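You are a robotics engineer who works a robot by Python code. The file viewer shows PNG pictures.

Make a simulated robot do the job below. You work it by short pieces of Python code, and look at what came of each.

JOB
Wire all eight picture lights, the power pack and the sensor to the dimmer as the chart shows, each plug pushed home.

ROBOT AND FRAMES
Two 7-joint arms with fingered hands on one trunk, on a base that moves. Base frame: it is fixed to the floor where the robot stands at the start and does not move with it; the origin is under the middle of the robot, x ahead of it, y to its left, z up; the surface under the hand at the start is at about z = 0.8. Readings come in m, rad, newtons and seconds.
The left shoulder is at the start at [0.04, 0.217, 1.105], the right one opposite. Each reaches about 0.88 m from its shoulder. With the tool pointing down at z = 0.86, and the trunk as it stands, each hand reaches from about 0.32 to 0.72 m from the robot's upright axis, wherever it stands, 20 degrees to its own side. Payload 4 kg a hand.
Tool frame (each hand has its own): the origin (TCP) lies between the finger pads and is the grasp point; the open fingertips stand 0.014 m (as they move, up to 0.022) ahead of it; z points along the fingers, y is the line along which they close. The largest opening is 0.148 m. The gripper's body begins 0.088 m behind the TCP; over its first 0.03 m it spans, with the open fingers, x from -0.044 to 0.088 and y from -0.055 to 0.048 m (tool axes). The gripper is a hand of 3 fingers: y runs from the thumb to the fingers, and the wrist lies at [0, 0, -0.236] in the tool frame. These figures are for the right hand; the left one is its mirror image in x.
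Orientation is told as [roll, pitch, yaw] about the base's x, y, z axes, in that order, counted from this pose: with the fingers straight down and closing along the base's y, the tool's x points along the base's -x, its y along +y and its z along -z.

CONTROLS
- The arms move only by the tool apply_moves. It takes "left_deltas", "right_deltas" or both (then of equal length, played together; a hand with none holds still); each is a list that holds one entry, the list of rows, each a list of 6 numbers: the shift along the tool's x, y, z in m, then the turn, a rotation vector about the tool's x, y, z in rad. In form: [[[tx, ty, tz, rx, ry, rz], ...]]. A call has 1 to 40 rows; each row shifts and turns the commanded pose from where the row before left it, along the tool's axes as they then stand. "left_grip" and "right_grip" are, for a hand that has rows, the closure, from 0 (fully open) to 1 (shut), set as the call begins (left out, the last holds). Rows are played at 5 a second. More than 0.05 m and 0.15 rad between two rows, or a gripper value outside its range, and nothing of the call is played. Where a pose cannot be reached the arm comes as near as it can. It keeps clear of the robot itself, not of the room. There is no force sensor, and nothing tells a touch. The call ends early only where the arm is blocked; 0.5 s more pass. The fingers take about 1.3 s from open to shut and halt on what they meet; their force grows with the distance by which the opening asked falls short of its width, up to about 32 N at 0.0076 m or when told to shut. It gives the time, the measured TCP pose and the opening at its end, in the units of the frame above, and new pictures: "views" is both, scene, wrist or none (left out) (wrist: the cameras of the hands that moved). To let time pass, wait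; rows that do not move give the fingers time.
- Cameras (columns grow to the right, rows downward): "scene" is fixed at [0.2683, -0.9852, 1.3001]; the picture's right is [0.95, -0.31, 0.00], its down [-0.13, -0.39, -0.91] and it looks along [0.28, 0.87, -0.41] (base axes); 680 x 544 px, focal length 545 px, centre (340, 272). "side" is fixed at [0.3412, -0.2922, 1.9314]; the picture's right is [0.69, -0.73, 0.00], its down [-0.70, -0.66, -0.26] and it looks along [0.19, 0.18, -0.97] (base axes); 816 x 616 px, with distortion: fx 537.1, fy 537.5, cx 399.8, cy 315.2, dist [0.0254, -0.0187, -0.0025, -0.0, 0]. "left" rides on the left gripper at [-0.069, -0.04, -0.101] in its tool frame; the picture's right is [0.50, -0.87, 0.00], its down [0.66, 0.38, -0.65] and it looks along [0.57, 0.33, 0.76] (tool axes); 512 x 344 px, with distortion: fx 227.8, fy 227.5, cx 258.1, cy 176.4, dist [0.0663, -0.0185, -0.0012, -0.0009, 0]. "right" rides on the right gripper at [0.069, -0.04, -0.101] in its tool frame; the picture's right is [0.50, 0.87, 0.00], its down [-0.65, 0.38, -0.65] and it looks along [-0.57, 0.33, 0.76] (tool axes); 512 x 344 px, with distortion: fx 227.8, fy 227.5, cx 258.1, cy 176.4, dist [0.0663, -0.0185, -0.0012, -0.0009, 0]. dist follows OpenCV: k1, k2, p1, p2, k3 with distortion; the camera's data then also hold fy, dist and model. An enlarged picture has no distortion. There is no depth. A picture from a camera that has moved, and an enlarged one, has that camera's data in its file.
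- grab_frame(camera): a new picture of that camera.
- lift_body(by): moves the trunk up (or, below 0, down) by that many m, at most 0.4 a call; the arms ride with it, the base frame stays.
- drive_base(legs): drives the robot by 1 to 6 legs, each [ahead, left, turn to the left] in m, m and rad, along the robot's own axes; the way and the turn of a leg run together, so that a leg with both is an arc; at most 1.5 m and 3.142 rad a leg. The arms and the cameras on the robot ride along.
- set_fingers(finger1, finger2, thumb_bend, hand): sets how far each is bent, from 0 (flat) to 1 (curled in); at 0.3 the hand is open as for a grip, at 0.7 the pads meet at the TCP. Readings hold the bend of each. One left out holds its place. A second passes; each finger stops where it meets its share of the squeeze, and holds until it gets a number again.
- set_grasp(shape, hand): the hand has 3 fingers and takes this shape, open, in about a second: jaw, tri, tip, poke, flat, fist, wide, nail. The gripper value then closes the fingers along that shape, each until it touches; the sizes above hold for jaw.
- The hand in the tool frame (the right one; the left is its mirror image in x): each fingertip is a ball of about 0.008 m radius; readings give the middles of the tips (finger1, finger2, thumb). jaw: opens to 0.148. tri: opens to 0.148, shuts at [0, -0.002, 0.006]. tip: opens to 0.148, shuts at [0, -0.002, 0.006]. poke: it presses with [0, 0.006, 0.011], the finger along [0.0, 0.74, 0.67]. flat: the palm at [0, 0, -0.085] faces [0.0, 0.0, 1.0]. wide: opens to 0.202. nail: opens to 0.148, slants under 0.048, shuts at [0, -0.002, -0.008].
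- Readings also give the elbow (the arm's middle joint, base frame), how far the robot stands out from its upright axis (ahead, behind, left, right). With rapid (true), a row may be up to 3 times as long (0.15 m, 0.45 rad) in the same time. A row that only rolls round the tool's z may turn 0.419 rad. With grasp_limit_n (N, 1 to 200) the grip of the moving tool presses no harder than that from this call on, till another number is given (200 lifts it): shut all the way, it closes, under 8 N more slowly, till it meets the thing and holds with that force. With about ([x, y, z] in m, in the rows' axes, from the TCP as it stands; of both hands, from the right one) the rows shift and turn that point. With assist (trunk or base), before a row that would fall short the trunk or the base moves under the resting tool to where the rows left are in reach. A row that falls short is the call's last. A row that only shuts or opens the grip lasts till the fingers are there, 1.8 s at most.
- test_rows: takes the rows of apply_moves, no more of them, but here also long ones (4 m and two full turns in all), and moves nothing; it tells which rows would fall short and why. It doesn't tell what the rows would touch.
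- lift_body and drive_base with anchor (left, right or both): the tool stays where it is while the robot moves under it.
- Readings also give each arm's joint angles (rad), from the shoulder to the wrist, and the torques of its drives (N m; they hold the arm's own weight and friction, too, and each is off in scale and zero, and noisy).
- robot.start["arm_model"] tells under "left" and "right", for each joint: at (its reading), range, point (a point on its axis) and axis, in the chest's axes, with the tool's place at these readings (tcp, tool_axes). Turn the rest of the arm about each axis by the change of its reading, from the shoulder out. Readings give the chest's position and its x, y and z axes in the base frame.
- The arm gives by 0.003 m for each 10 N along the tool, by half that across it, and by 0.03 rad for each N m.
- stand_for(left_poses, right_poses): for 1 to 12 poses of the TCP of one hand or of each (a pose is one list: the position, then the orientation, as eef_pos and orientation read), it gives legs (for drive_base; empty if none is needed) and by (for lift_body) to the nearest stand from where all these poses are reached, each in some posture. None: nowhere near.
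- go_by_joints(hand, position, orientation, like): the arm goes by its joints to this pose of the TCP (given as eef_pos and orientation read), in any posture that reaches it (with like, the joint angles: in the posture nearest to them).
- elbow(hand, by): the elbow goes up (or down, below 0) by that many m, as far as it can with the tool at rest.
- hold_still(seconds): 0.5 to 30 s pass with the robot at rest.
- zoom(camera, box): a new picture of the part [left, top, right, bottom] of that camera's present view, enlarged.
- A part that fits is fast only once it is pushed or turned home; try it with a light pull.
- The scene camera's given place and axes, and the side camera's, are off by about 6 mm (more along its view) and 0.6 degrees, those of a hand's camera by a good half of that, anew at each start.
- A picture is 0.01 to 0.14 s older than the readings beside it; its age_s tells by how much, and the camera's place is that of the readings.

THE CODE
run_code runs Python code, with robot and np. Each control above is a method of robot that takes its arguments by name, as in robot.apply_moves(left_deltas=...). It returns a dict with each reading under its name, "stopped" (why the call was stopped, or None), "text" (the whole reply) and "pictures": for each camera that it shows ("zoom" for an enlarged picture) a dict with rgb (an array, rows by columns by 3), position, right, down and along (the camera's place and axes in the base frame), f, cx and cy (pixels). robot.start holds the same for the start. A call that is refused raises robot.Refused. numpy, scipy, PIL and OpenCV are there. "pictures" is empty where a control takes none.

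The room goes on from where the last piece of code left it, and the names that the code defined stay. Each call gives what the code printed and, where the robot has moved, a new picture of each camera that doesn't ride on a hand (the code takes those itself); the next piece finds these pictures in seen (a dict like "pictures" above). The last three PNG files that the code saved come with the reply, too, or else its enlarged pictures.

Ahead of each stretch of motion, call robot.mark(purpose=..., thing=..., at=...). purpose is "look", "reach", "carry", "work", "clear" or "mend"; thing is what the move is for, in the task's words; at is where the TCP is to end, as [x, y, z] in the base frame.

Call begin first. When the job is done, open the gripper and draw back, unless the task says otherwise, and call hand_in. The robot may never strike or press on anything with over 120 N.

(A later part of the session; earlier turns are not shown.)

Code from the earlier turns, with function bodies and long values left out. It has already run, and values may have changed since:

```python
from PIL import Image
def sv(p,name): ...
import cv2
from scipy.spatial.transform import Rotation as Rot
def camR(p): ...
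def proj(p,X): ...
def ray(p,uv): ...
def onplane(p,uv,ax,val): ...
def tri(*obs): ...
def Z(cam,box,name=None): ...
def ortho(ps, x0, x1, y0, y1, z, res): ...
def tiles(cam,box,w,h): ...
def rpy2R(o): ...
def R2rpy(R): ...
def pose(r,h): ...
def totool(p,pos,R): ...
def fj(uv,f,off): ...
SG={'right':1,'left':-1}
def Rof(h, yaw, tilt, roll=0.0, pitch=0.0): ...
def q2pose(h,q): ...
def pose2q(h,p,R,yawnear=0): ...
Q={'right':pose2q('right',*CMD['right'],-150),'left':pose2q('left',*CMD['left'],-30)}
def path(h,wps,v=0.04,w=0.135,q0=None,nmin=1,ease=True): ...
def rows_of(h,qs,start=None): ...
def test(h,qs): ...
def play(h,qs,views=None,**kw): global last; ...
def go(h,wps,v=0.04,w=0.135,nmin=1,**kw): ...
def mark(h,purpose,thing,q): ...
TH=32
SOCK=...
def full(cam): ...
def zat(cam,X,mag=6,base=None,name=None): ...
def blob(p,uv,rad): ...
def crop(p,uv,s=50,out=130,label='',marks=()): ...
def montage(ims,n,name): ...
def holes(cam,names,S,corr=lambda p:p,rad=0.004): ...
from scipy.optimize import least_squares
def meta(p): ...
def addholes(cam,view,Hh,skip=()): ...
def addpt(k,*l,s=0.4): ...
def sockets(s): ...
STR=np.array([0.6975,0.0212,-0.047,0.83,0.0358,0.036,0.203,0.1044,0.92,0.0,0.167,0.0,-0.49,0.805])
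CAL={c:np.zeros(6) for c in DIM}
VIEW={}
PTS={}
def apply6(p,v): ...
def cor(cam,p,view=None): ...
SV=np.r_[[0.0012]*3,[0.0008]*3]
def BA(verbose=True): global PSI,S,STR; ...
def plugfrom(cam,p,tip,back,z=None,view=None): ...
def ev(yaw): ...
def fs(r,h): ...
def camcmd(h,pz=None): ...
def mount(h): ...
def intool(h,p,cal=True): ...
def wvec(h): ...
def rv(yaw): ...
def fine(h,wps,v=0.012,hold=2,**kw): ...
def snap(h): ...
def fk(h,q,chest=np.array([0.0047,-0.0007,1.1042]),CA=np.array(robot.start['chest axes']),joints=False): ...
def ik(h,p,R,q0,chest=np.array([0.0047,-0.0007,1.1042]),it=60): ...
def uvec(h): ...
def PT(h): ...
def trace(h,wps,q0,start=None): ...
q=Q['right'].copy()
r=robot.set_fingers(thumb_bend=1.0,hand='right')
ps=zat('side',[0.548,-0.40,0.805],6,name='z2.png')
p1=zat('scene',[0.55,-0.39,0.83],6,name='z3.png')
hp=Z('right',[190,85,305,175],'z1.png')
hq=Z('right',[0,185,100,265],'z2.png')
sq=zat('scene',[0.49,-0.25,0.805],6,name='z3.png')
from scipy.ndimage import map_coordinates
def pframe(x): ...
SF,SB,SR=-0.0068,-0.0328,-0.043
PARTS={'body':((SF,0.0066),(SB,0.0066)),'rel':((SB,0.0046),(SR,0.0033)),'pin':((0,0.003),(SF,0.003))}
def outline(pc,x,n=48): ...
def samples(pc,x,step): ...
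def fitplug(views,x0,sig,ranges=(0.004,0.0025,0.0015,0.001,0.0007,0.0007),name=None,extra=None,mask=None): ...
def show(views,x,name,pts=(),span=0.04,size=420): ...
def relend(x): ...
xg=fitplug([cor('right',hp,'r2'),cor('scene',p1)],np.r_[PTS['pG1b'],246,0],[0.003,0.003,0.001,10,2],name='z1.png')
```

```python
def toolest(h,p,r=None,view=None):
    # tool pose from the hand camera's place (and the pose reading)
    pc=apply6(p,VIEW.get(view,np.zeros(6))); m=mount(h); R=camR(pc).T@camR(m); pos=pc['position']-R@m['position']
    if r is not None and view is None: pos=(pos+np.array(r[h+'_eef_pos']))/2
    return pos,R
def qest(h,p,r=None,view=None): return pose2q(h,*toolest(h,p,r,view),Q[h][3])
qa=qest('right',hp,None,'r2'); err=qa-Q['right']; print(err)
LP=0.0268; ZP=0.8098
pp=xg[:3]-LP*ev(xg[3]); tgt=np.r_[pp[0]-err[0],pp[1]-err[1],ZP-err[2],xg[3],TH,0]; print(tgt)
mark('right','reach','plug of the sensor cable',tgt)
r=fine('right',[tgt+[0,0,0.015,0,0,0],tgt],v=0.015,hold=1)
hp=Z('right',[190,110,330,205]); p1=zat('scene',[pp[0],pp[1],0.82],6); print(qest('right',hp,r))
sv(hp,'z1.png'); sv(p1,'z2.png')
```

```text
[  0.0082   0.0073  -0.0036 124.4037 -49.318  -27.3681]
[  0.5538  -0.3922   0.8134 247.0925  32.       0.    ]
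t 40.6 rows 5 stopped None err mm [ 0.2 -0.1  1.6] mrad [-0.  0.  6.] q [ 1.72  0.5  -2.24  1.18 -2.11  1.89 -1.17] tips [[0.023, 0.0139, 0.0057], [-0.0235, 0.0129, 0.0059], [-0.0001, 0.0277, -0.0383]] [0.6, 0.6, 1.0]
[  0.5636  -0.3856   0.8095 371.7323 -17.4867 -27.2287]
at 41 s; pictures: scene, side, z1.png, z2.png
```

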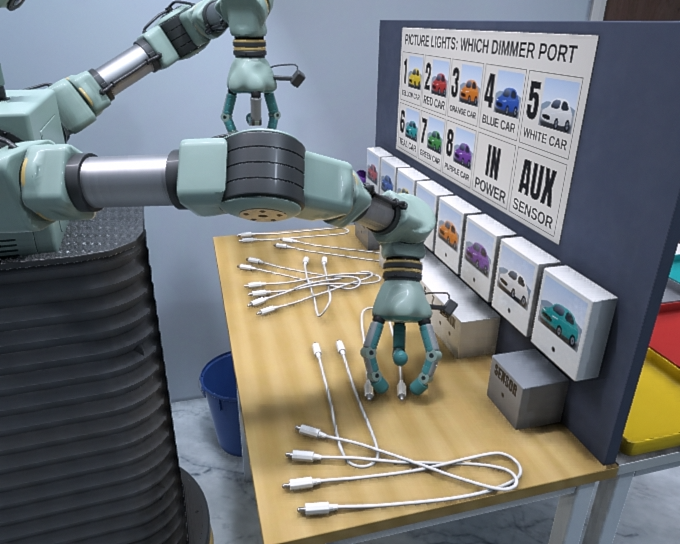

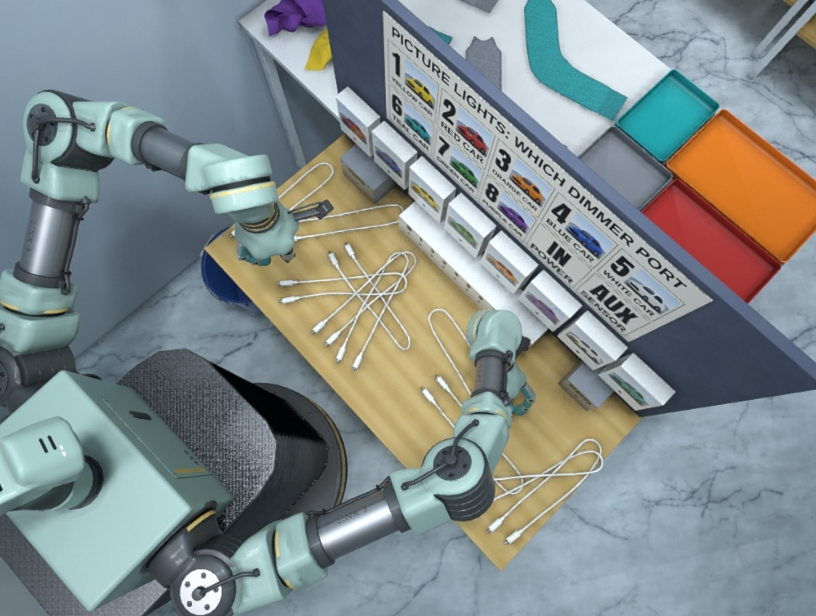

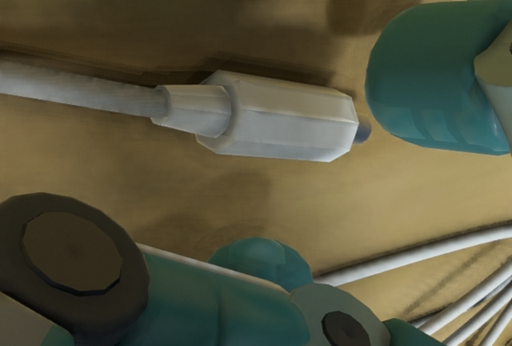

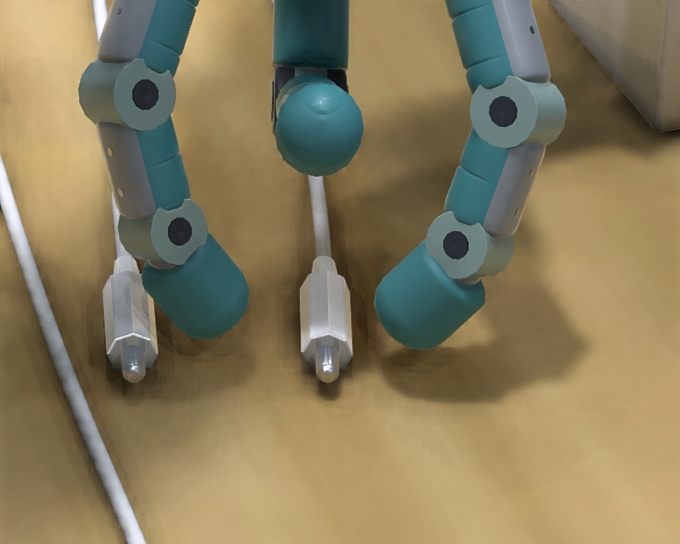

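```python
def mount(h):
    u=np.array([0.8660254*SG[h],-0.5,0]); z=np.array([0,0,1.]); w=np.cross(z,u); a_=np.radians(40.88)
    al=-np.sin(a_)*u+np.cos(a_)*z; return dict(position=0.08*u-0.1006*z,right=w,down=np.cross(al,w),along=al)
qa=qest('right',hp,r); err=qa-Q['right']; print(qa,err)
xh=fitplug([cor('right',hp)],xg,[0.003,0.003,0.002,5,1]); print(xh-xg)
err[:3]=(err[:3]+(qest('right',hp)-Q['right'])[:3]-(xh-xg)[:3])/2; print(err)
tgt=np.r_[pp[0]-err[0],pp[1]-err[1],ZP-err[2],xg[3]-err[3],TH,0]; print(tgt)
r=fine('right',[tgt],v=0.006,hold=2)
hp=Z('right',[190,110,330,205]); p1=zat('scene',[pp[0],pp[1],0.82],6); print(qest('right',hp,r))
sv(hp,'z1.png'); sv(p1,'z2.png')
```

```text
[  0.5544  -0.3917   0.8152 247.4241  31.9961  -0.1498] [ 0.0006  0.0005  0.0018  0.3316 -0.0039 -0.1498]
plug [ 0.5498 -0.4116  0.8039] yaw 247.3 pitch -0.8 sd [1.3 1.  1.  1.3 1. ] n [(90, 0.15)]
[-0.0018 -0.002  -0.0015  0.2059  0.0615]
[ 0.0016  0.0018  0.0026  0.3316 -0.0039 -0.1498]
[  0.5604  -0.3867   0.8072 246.7609  32.       0.    ]
t 41.6 rows 4 stopped None err mm [1.3 0.6 0.7] mrad [1. 4. 3.] q [ 1.7   0.47 -2.23  1.12 -2.1   1.89 -1.18] tips [[0.023, 0.0139, 0.0057], [-0.0235, 0.0129, 0.0059], [-0.0001, 0.0277, -0.0383]] [0.6, 0.6, 1.0]
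[  0.5611  -0.3861   0.8079 246.8803  32.0212  -0.1305]
at 42 s; pictures: scene, side, z1.png, z2.png
```

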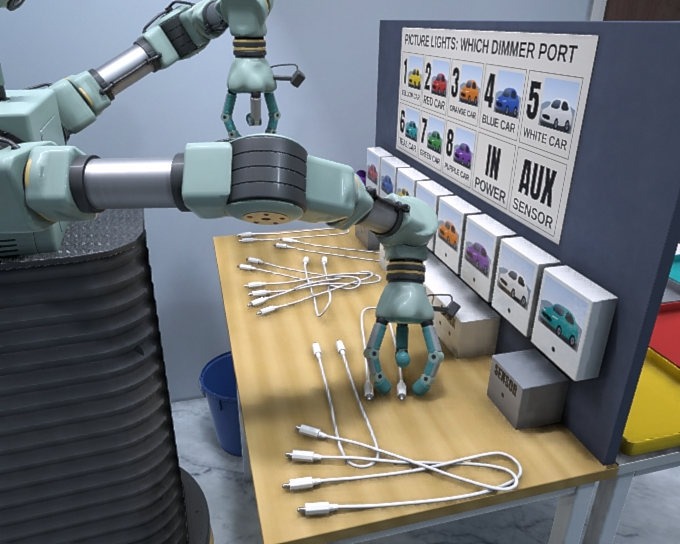

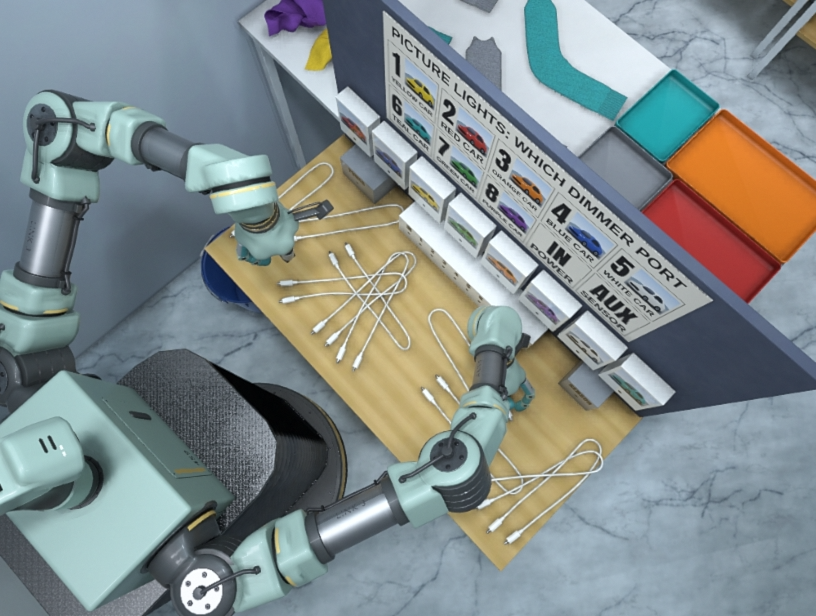

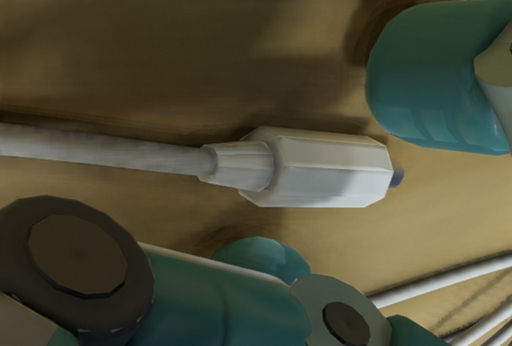

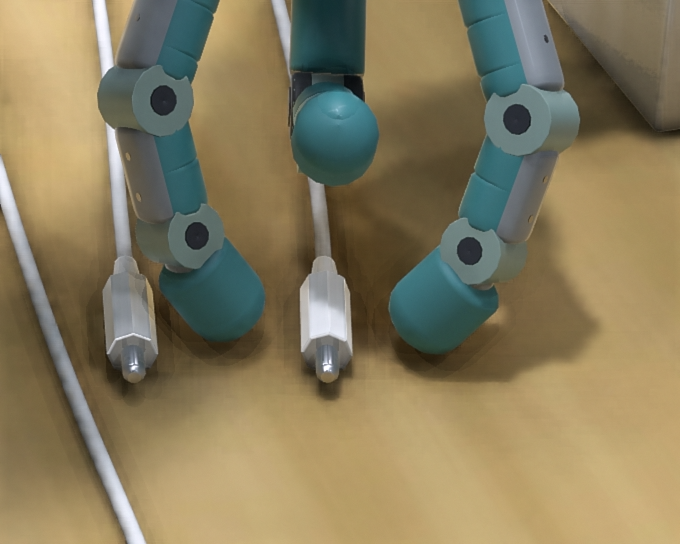

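```python
r=robot.set_fingers(finger1=0.72,finger2=0.72,hand='right'); fs(r,'right'); print(r['right_joint torques'])
hp=Z('right',[190,110,330,205]); p1=zat('scene',[pp[0],pp[1],0.82],6); print(qest('right',hp,r))
sv(hp,'z1.png'); sv(p1,'z2.png')
```

```text
42.9 [[0.0099, 0.0056, 0.0077], [-0.0114, 0.0047, 0.0083], [-0.0001, 0.0277, -0.0383]] [0.67, 0.67, 1.0] 0.0375 fingers pos err [1.1 0.5 5.4]
[15.12, -2.01, 3.43, -0.72, 1.06, -0.64, 0.06]
[  0.5604  -0.3861   0.8125 246.7934  32.1101   0.2458]
at 43 s; pictures: scene, side, z1.png, z2.png
```

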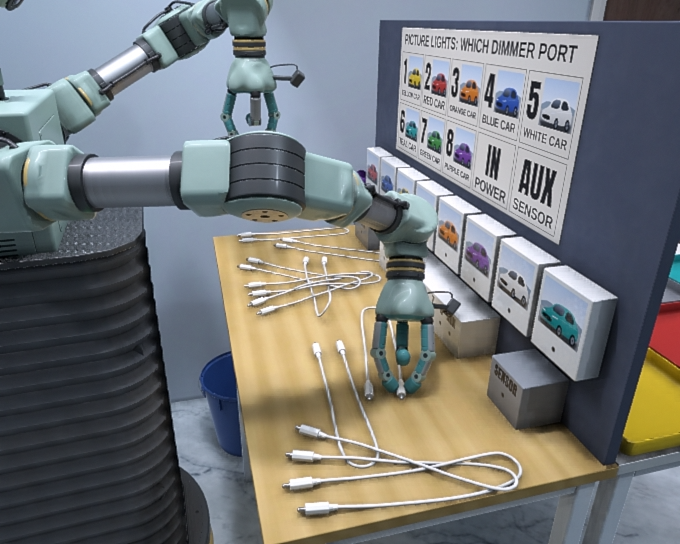

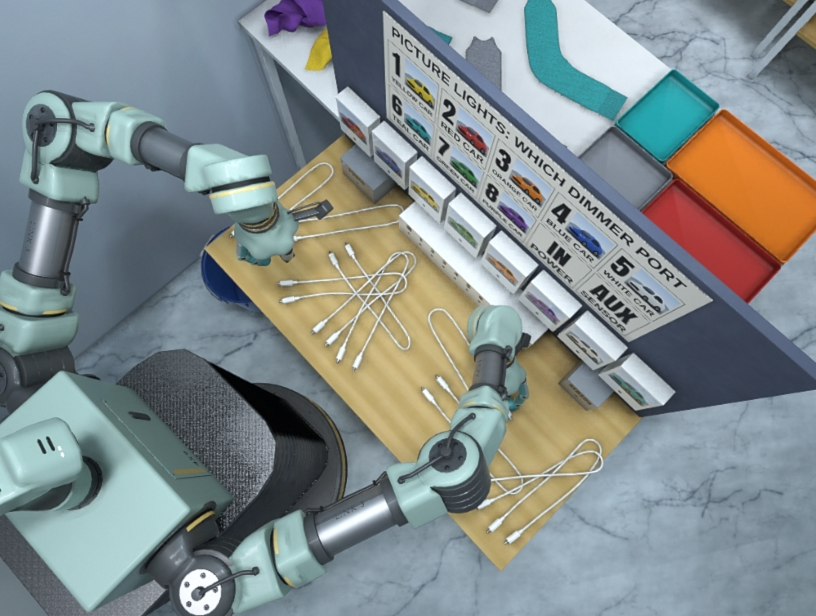

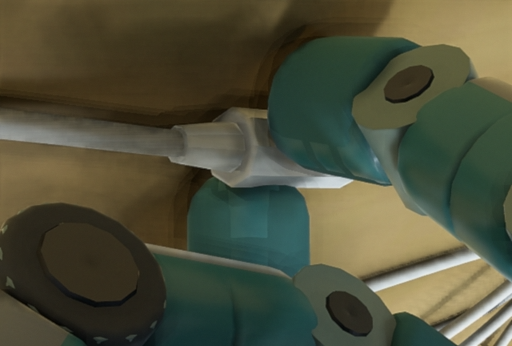

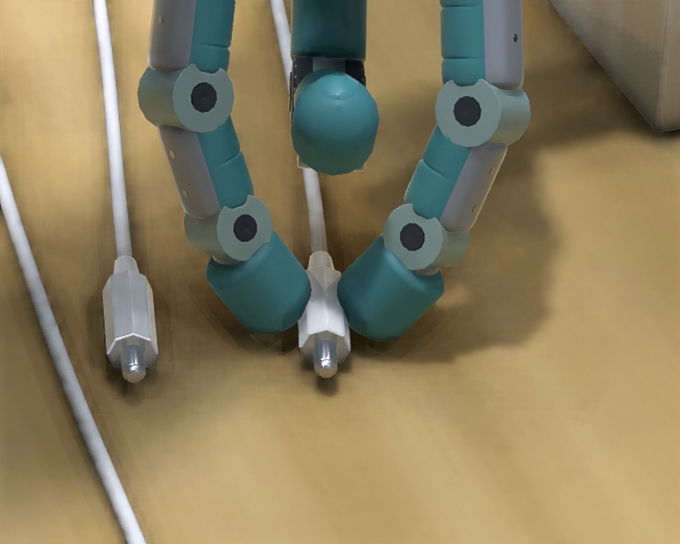

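```python
mark('right','carry','plug of the sensor cable',np.r_[S['AUX']-0.0336*ev(PSI),360+PSI,TH,0])
q=Q['right'].copy(); q[2]=0.842
r=fine('right',[q],v=0.01,hold=1); print(r['right_joint torques'])
hp=Z('right',[190,110,330,205]); p1=zat('scene',[pp[0],pp[1],0.85],6); qa=qest('right',hp,r); print(qa)
sv(hp,'z1.png'); sv(p1,'z2.png')
x0=np.r_[qa[:3]+LP*ev(qa[3])-[0,0,0.004],qa[3],0]
xh=fitplug([cor('right',hp),cor('scene',p1)],x0,[0.004,0.004,0.004,10,10],name='z3.png')
```

```text
t 44.7 rows 7 stopped None err mm [1.9 1.2 2.1] mrad [ 2. -1.  1.] q [ 1.78  0.48 -2.25  1.16 -2.09  1.94 -1.21] tips [[0.0101, 0.0001, 0.0071], [-0.0115, 0.0009, 0.0063], [-0.0001, 0.0274, -0.0394]] [0.69, 0.68, 1.0]
[20.49, -1.39, 2.85, -3.09, -0.16, 0.13, 0.02]
[  0.5613  -0.3852   0.8442 246.8113  31.77    -0.0281]
plug [ 0.5525 -0.4092  0.8387] yaw 254.2 pitch 2.5 sd [0.6 0.7 0.6 2.2 1.8] n [(42, 0.24), (25, 0.3)]
at 45 s; pictures: scene, side, z1.png, z2.png, z3.png
```

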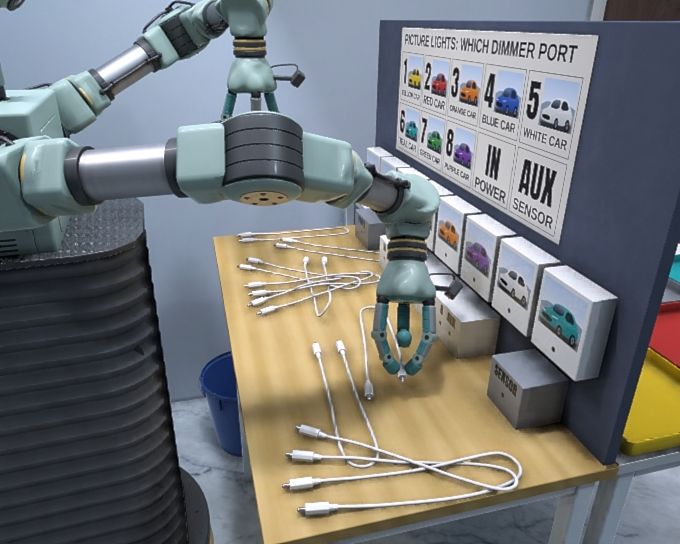

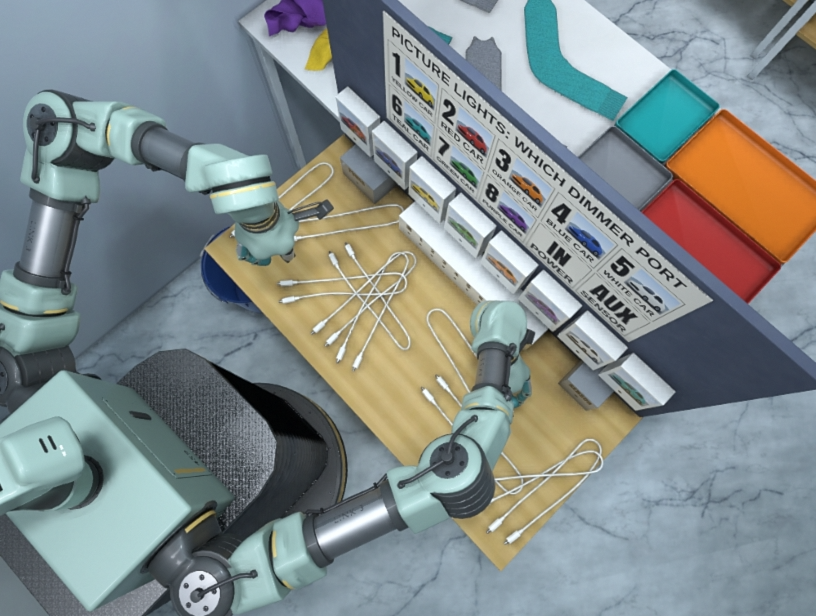

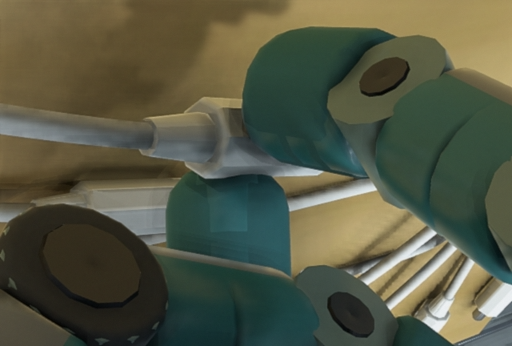

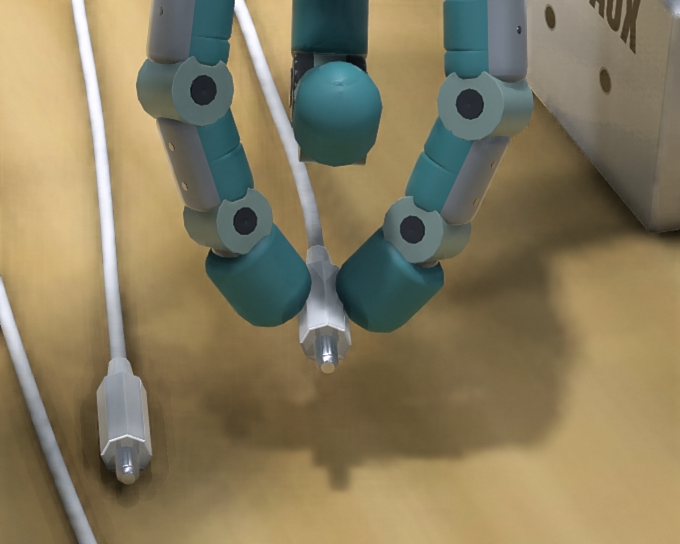

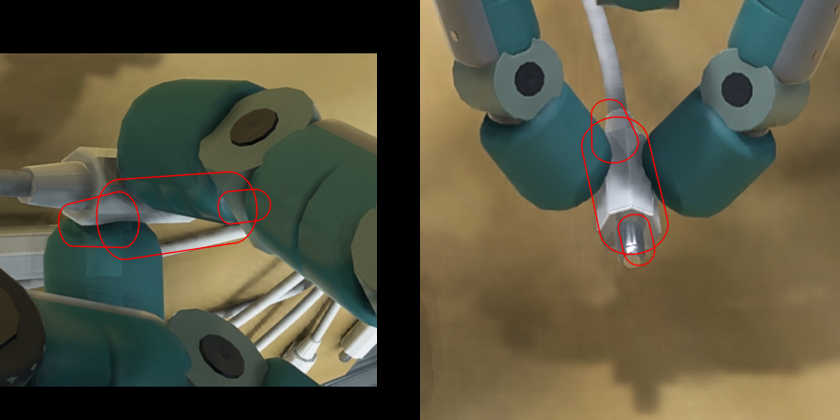

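```python
hc=cor('right',hp); sc_=cor('scene',p1)
X,er=tri((hc,(152,137)),(sc_,(318,253))); print(X,er)
x0=np.r_[X-SR*ev(qa[3]),qa[3],0]
xh=fitplug([hc,sc_],x0,[0.003,0.003,0.003,6,6],ranges=(0.002,0.0015,0.001,0.0007,0.0007),name='z1.png')
def rel(h,x,q):
    # plug in the grip frame of q: ahead, left, up of the pinch point, yaw and pitch against it
    G=Rot.from_euler('ZYX',[q[3],TH-q[4],q[5]],degrees=True).as_matrix(); o,P_=pframe(x); a_=G.T@P_[:,0]
    return np.r_[G.T@(o-q[:3]),np.degrees(np.arctan2(a_[1],a_[0])),-np.degrees(np.arcsin(a_[2]))]
print(rel('right',xh,qest('right',hp)))
```

```text
[ 0.5693 -0.3629  0.835 ] [2.8235743134404395e-05, 2.8235743134220813e-05]
plug [ 0.5536 -0.403   0.8355] yaw 247.3 pitch 0.2 sd [0.6 0.8 0.8 2.2 2.7] n [(38, 0.17), (26, 0.33)]
[ 0.0194  0.0009 -0.0087  0.4722 -0.0041]
at 45 s; pictures: z1.png
```

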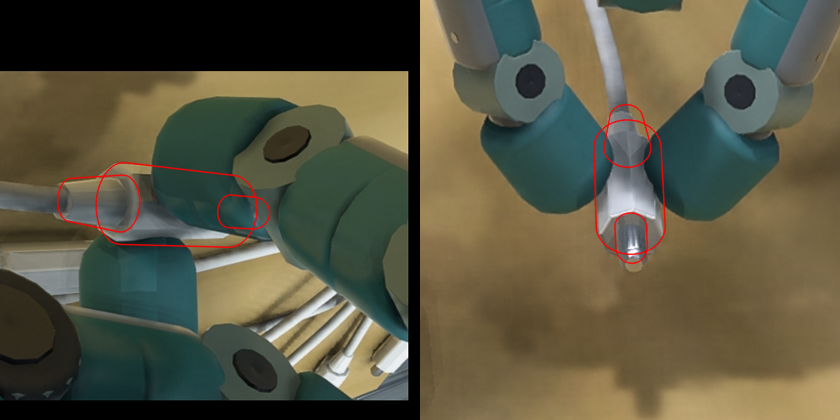

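```python
def wallco(X):
    n=ev(PSI); t=ev(PSI+90); D=np.asarray(X)-np.r_[STR[:2],0]; return np.stack([D@n,D@t,D[...,2]],-1)
ZT=0.7995
def boxes():
    B={'dimmer':(0,0.07,-0.358,0.034,0.7,0.868),'power':(0,0.07,0.112,0.224,0.7,0.868),'sensor':(0,0.07,-0.534,-0.452,0.7,0.868),'lights':(0.036,0.07,-0.578,0.254,0.903,1.014),'wall':(0.067,0.12,-0.62,0.32,0.7,1.35),'table':(-0.36,0.1,-0.63,0.31,0.7,ZT)}
    return B
def spheres(h):
    m=mount(h); sp={'cam':(m['position']-0.015*m['along'],0.023),'palm':([0,0,-0.11],0.05),'neck':([0,0,-0.17],0.05),'wrist':([0,0,-0.236],0.062),'thumb':([0,0.028,-0.039],0.011),'thumbk':([0,-0.025,-0.04],0.015)}
    for s in (1,-1): sp['pip%d'%s]=([0.049*s,0.027,-0.04],0.015)
    return sp
def clear(h,qs,verbose=True):
    best={}
    for q in qs:
        p,R=q2pose(h,q)
        for k,(c,rad) in spheres(h).items():
            w_=wallco(p+R@np.array(c))
            for b,(a0,a1,b0,b1,c0,c1) in boxes().items():
                d_=np.linalg.norm([max(a0-w_[0],0,w_[0]-a1),max(b0-w_[1],0,w_[1]-b1),max(c0-w_[2],0,w_[2]-c1)])-rad
                if d_<best.get((k,b),1): best[(k,b)]=d_
    o=sorted(best.items(),key=lambda t:t[1])
    if verbose: print('clear',[(k,b,round(float(d_)*1000)) for (k,b),d_ in o[:4]])
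    return o[0][1]
def qfor(h,relv,ball,yaw,pitch=0.):
    # grip-frame pose that puts the pin's ball centre at 'ball', the plug heading 'yaw'
    yw_=yaw-relv[3]; tl=TH+relv[4]-pitch
    G=Rot.from_euler('ZY',[yw_,TH-tl],degrees=True).as_matrix(); return np.r_[np.array(ball)-G@relv[:3],yw_,tl,0]
Xk,er=tri((hc,(385,75)),(sc_,(413,229))); print('DIP disc',rel('right',np.r_[Xk,0,0],qest('right',hp))[:3],er)
RELV=rel('right',xh,qest('right',hp)); RELV[3:]=0
HEAD={'right':360+PSI,'left':PSI}
tq=qfor('right',RELV,S['AUX']-0.013*ev(PSI),HEAD['right']); tq[:3]-=[0.001,0.001,0.0015]; print(tq)
qs=path('right',[[0.585,-0.36,0.85,285,TH,0],tq+np.r_[-0.025*ev(PSI)+[0,0,0.002],-6,0,0],tq]); clear('right',qs); print(len(qs),test('right',qs))
```

```text
DIP disc [-0.0097  0.0245  0.0073] [0.00322431105755744, 0.0032243110575574437]
[  0.6496  -0.3035   0.8371 357.0126  32.       0.    ]
clear [('cam', 'lights', 23), ('cam', 'dimmer', 25), ('pip1', 'dimmer', 30), ('thumb', 'dimmer', 33)]
16 every row is in reach
right fingertips at the last pose, as now bent (base frame): [[0.645, -0.293, 0.834], [0.645, -0.314, 0.835], [0.644, -0.303, 0.888]]
at 45 s; pictures: scene, side
```

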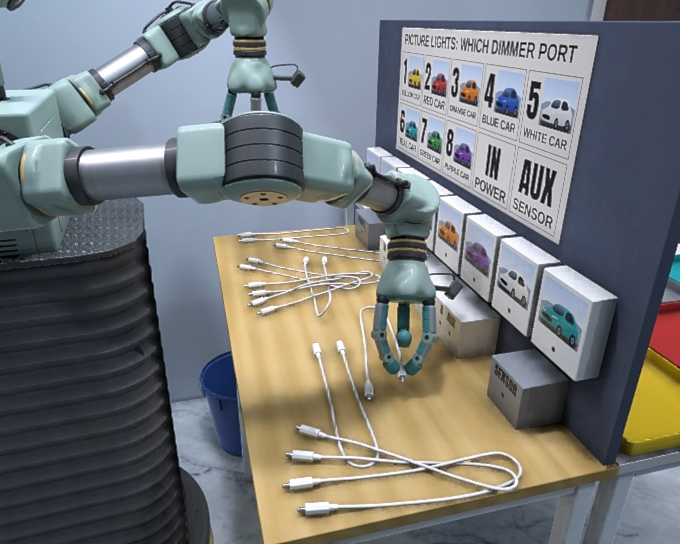

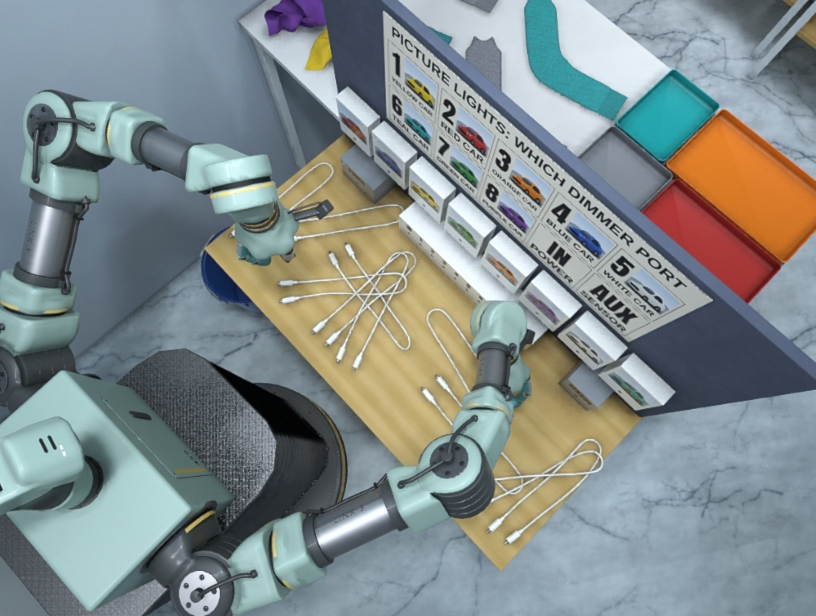

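```python
r=play('right',np.vstack([qs,qs[-1:]]))
def look3(h,X,n=('z1.png','z2.png','z3.png')):
    a_=Z(h,[170,110,330,217] if h=='right' else [186,110,346,217],n[0]); b_=zat('scene',X,6,name=n[1]); c_=zat('side',X,6,name=n[2]); return a_,b_,c_
hp,p1,ps=look3('right',S['AUX']-0.02*ev(PSI)); qa=qest('right',hp,r); print(qa)
```

```text
t 48.7 rows 17 stopped None err mm [1.5 0.4 2.9] mrad [ 1. -6. -1.] q [ 1.83  0.78 -2.2   1.67 -2.25  0.95 -2.2 ] tips [[0.0101, 0.0008, 0.0077], [-0.0115, 0.0009, 0.0063], [-0.0001, 0.0274, -0.0394]] [0.69, 0.68, 1.0]
[  0.6508  -0.3028   0.8392 356.9441  32.2644   0.159 ]
at 49 s; pictures: scene, side, z1.png, z2.png, z3.png
```

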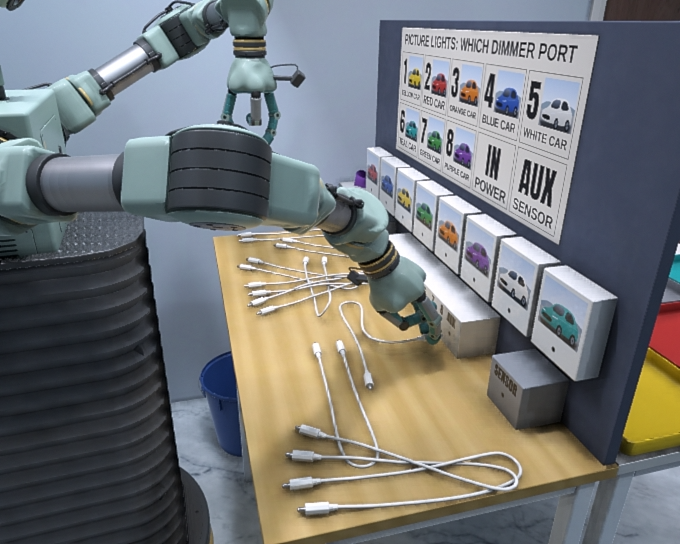

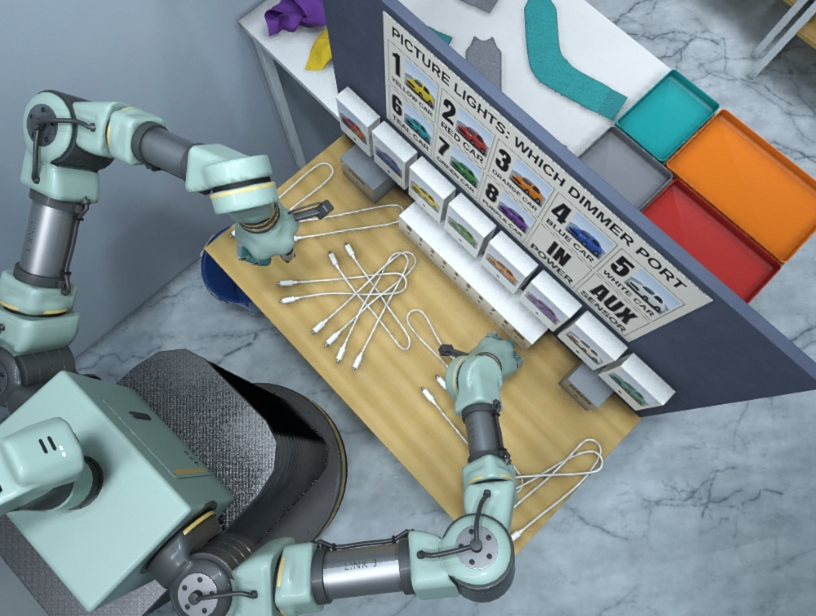

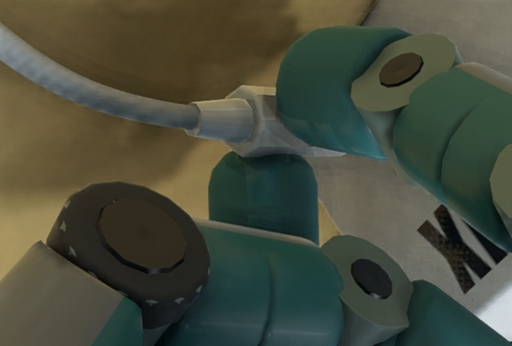

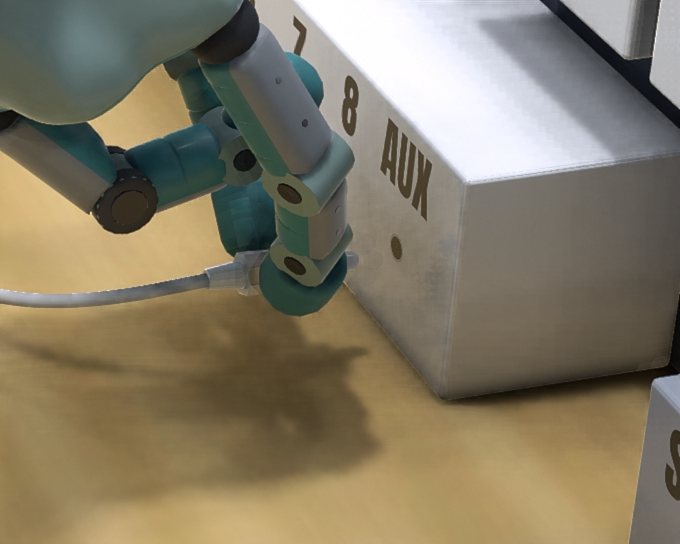

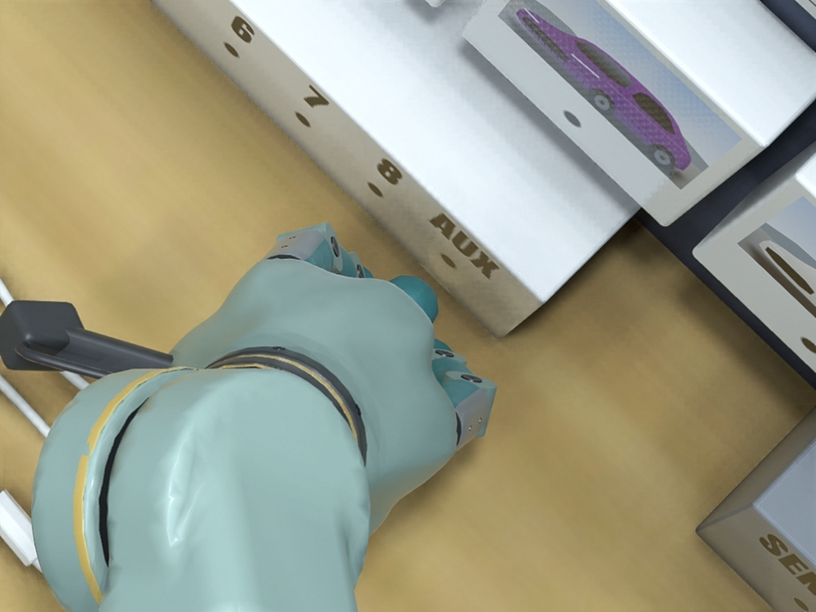

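```python
hf=full('right'); Image.fromarray(cv2.resize(hf['rgb'],None,fx=2,fy=2,interpolation=cv2.INTER_CUBIC)).save('z1.png')
Hh,ims=holes('right',SOCK,S,lambda p:cor('right',p),rad=0.002); montage(ims,8,'z2.png'); print(list(Hh))
Image.fromarray(cv2.resize(p1['rgb'][180:330,190:420],None,fx=4,fy=4,interpolation=cv2.INTER_CUBIC)).save('z3.png')
```

```text
['4', '7', '8', 'AUX', 'sensor', 'purple', 'white']
at 49 s; pictures: z1.png, z2.png, z3.png
```

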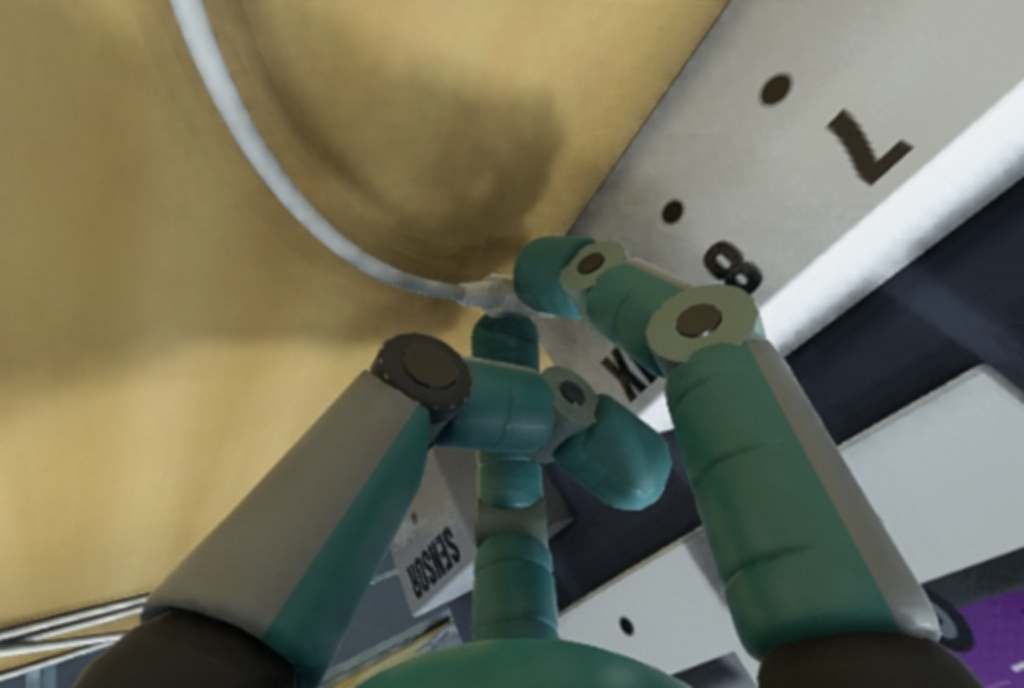

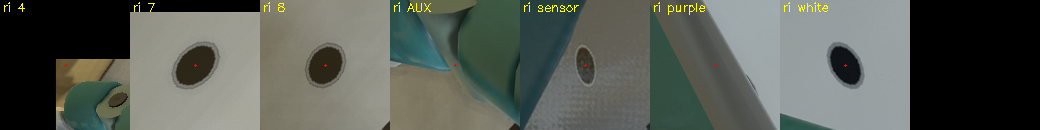

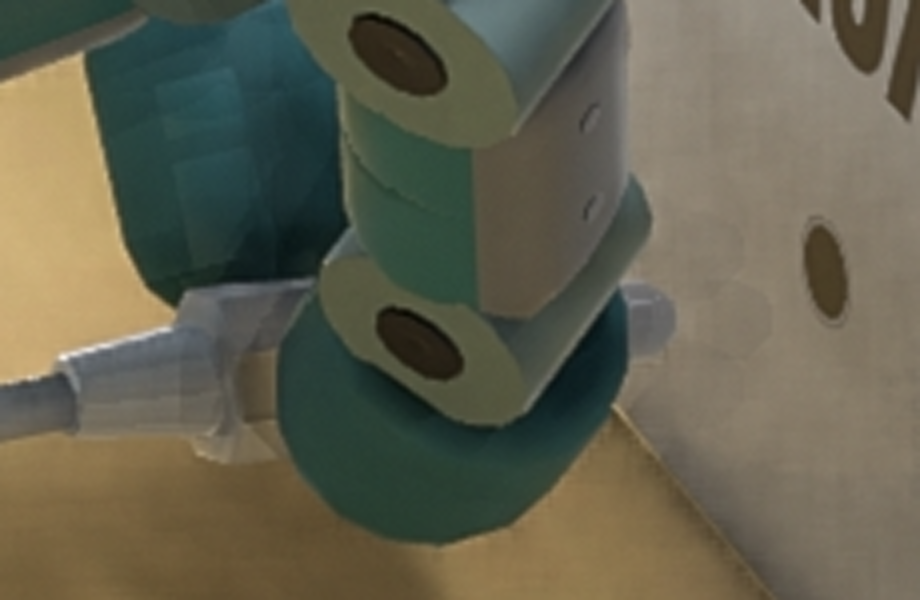

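```python
addholes('right','r3',Hh,skip=('4','AUX','purple')); BA(); print(VIEW['r3']); qa=qest('right',hp,None,'r3'); print(qa,qa-Q['right'])
def unrel(relv,q):
    G=Rot.from_euler('ZYX',[q[3],TH-q[4],q[5]],degrees=True).as_matrix(); return np.r_[q[:3]+G@relv[:3],q[3]+relv[3],TH-q[4]+relv[4]]
def ptres(*l,s=0.0002):
    def f(x):
        o,G=pframe(x); out=[]
        for pc,uv,sa in l:
            X=o+sa*G[:,0]; out+=list((proj(pc,X)-np.array(uv))*((X-pc['position'])@pc['along'])/pc['f']/s)
        return np.array(out)
    return f
hc=cor('right',hp,'r3'); sc_=cor('scene',p1)
xh=fitplug([hc,sc_],unrel(RELV,qa),[0.003,0.003,0.003,6,6],ranges=(0.002,0.0015,0.001,0.0007,0.0007),extra=ptres((sc_,(350,260),0)))
show([hc,sc_],xh,'z1.png',span=0.036,size=600)
print(rel('right',xh,qa)); print('ball against the hole (depth, left, up) mm',(wallco(xh[:3])-wallco(S['AUX']))*1000,'yaw',xh[3]-360-PSI)
```

```text
STR [ 0.6995  0.021  -0.052   0.8304  0.036   0.0362  0.2056  0.105   0.9223 -0.      0.1679 -0.     -0.492   0.8068] psi -2.9770160275006194 
sd mm [1.2 1.2 2.4 1.5 0.1 0.2 0.7 0.3 1.4 0.2 0.6 0.2 1.5 1.5]
scene [-5.5  6.7 -5.3 -3.2  0.1  3.9] [0.7 2.4 1.8 2.  1.5 2.5]
side [-5.1  2.  -0.7 -3.3 -3.  -0.6] [1.8 1.8 2.2 2.  2.1 3.1]
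left [-0.  0.  0.  0.  0. -0.] [4.  4.  4.  2.5 2.5 4. ]
right [-0.8  1.3 -7.4 -1.5  3.4  1.4] [1.7 1.9 1.8 0.7 1.  1.2]
rms mm 0.1 []
[ 0.0001 -0.0003  0.0004 -0.0002  0.0004  0.0005]
[  0.6506  -0.3032   0.8384 356.9255  32.2639   0.1793] [ 0.0011  0.0003  0.0013 -0.087   0.2639  0.1793]
plug [ 0.6685 -0.3025  0.8291] yaw 359.3 pitch 2.9 sd [0.4 0.6 0.4 1.3 0.8] n [(27, 0.17), (26, 0.14)]
[ 0.0178  0.0017 -0.0093  2.3739  3.1623]
ball against the hole (depth, left, up) mm [-14.1336  -0.6835  -1.2778] yaw 2.2857302628908744
at 49 s; pictures: z1.png
```

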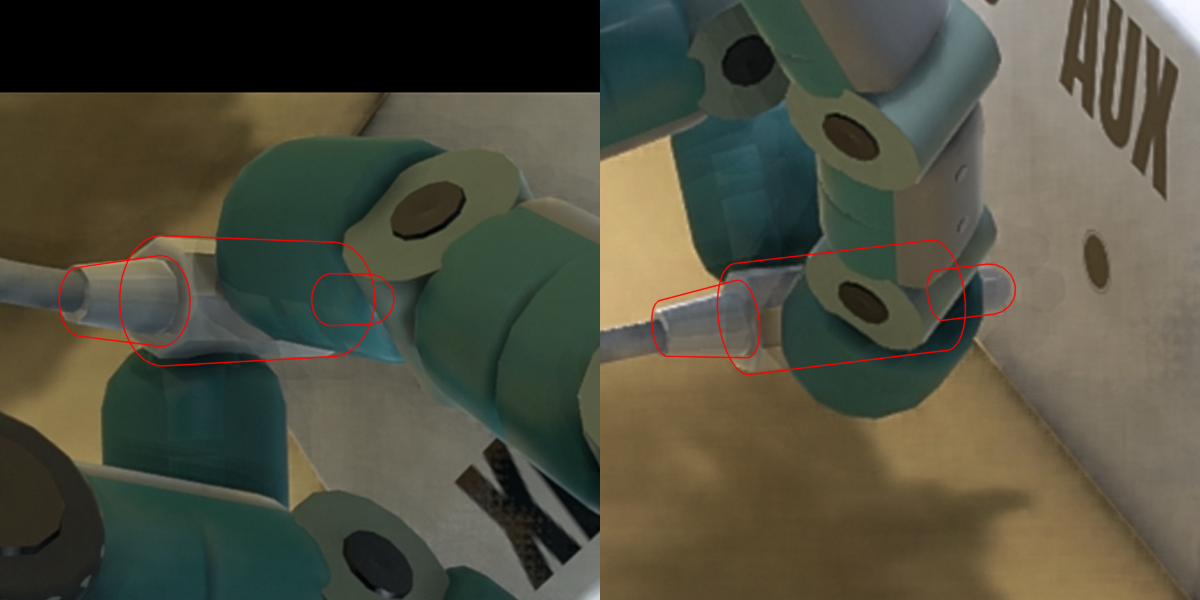

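```python
pT,RT=toolest('right',hp,None,'r3')
def raytool(pc,uv,mirror=False):
    o,d_=ray(pc,uv); o=RT.T@(o-pT); d_=RT.T@d_
    if mirror: o=o*[-1,1,1]; d_=d_*[-1,1,1]
    return o,d_
def tri2(rs):
    A=sum(np.eye(3)-np.outer(d_,d_) for o,d_ in rs); b_=sum((np.eye(3)-np.outer(d_,d_))@o for o,d_ in rs); X=np.linalg.solve(A,b_); return X,[round(float(np.linalg.norm(np.cross(X-o,d_))),4) for o,d_ in rs]
hfc=cor('right',hf,'r3'); e1t=RT.T@ev(xh[3]); front=RT.T@(xh[:3]-pT)@e1t+SF
for nm,uh,us,hw,rr in [('DIP',(295.3,131.5),(294.5,265.5),0.019,0.0085),('PIP',(349,160),(289.5,193.5),0.021,0.0105)]:
    X,er=tri2([raytool(hfc,uh),raytool(sc_,us,True)]); ax=np.array([-0.5,0.866,0])
    F=X+hw*ax; print(nm,X,er,'front of knuckle against plug face mm',(F@e1t+rr*np.sqrt(1-(ax@e1t)**2)-front)*1000)
print(front, RT.T@(xh[:3]-pT))
```

```text
DIP [ 0.0284  0.0015 -0.0108] [0.0006, 0.0006] front of knuckle against plug face mm -4.2316958665436495
PIP [ 0.0407  0.0097 -0.0412] [0.0007, 0.0007] front of knuckle against plug face mm -10.175101228258834
0.020386692563281256 [0.0017 0.0174 0.0234]
at 49 s; pictures: none, as the robot has not moved
```

```python
RELV=rel('right',xh,qa); RELV[3:]*=0.7; ERR=qa-Q['right']; ERR[5]=0
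def qdepth(h,k,dep,off=(0,0)):
    q=qfor(h,RELV,S[k]+dep*ev(PSI)+off[0]*ev(PSI+90)+[0,0,off[1]],HEAD[h]); return q-ERR
mark('right','work','plug into the AUX port',qdepth('right','AUX',0.0068))
r=fine('right',[qdepth('right','AUX',-0.007),qdepth('right','AUX',0.002)],v=0.004,hold=2); print(r['right_joint torques'])
def locate(h,names,view,skip=(),nm='z3.png',keep=False):
    Hh,ims=holes(h,names,S,lambda p:cor(h,p),rad=0.002)
    def rs(v,Hs):
        out=[]
        for k,(m,c) in Hs.items():
            pc=apply6(m,CAL[h]+v); out+=list((proj(pc,S[k])-c)*((S[k]-pc['position'])@pc['along'])/pc['f']/0.00025)
        return np.r_[out,v/SV]
    Hs={k:v for k,v in Hh.items() if k not in skip}
    while True:
        sol=least_squares(rs,np.zeros(6),args=(Hs,),x_scale=1e-3,loss='soft_l1'); e=np.abs(sol.fun[:-6]).reshape(-1,2).max(1)*0.25
        if len(e) and e.max()>0.6: Hs.pop(list(Hs)[int(e.argmax())])
        else: break
    VIEW[view]=sol.x; print('locate',dict(zip(Hs,e.round(2).tolist())),(sol.x*1000).round(1))
    if keep: addholes(h,view,Hs)
    if nm and ims: montage(ims,len(ims),nm)
    return Hs
def inhand(h,k,names,view,ball=None,sig=(0.002,0.002,0.002,4,4),cams=('scene',),nm='z1.png',keep=False,relv=None):
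    global hp,hc,fc,qa,xh
    hp=Z(h,[170,110,330,217] if h=='right' else [186,110,346,217]); locate(h,names,view,nm=None,keep=keep); hc=cor(h,hp,view); qa=qest(h,hp,None,view)
    x0=unrel(RELV if relv is None else relv,qa); fc=[cor(c_,zat(c_,x0[:3]-0.012*ev(x0[3]),6)) for c_ in cams]
    xh=fitplug([hc]+fc,x0,sig,ranges=(0.002,0.0015,0.001,0.0007,0.0007)); show([hc]+fc,xh,nm,pts=[S[k]],span=0.04,size=520)
    print('hand err',(qa-Q[h])*[1e3,1e3,1e3,1,1,1],'rel',rel(h,xh,qa)); print('ball against the hole (depth, left, up) mm',((wallco(xh[:3])-wallco(S[k]))*1000).round(1),'yaw %.1f pitch %.1f'%(xh[3]-HEAD[h],xh[4]))
inhand('right','AUX',['7','8','sensor','white'],'r4',keep=True); sv(hp,'z2.png'); sv(fc[0],'z3.png')
```

```text
t 50.9 rows 8 stopped None err mm [-0.1  0.3  1.5] mrad [-2.  2. -3.] q [ 1.81  0.75 -2.19  1.62 -2.28  0.95 -2.16] tips [[0.0057, 0.0, 0.0051], [-0.0077, 0.0014, 0.0055], [-0.0001, 0.0274, -0.0394]] [0.71, 0.71, 1.0]
[17.79, -0.81, 4.88, -2.23, -0.19, -0.32, 0.08]
locate {'7': 0.08, '8': 0.01, 'sensor': 0.11, 'white': 0.34} [ 0.5 -0.3 -0.   0.1 -1.4  0.9]
plug [ 0.6836 -0.3031  0.8301] yaw 355.7 pitch 1.8 sd [1.2 1.3 1.4 2.6 2.4] n [(7, 0.13), (14, 0.12)]
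hand err [ 0.1493 -0.4219  0.4931 -0.139  -0.2213 -0.0206] rel [ 0.0177  0.0019 -0.0087  0.4007  3.5679]
ball against the hole (depth, left, up) mm [ 0.9 -0.5 -0.3] yaw -1.3 pitch 1.8
at 51 s; pictures: scene, side, z1.png, z2.png, z3.png
```

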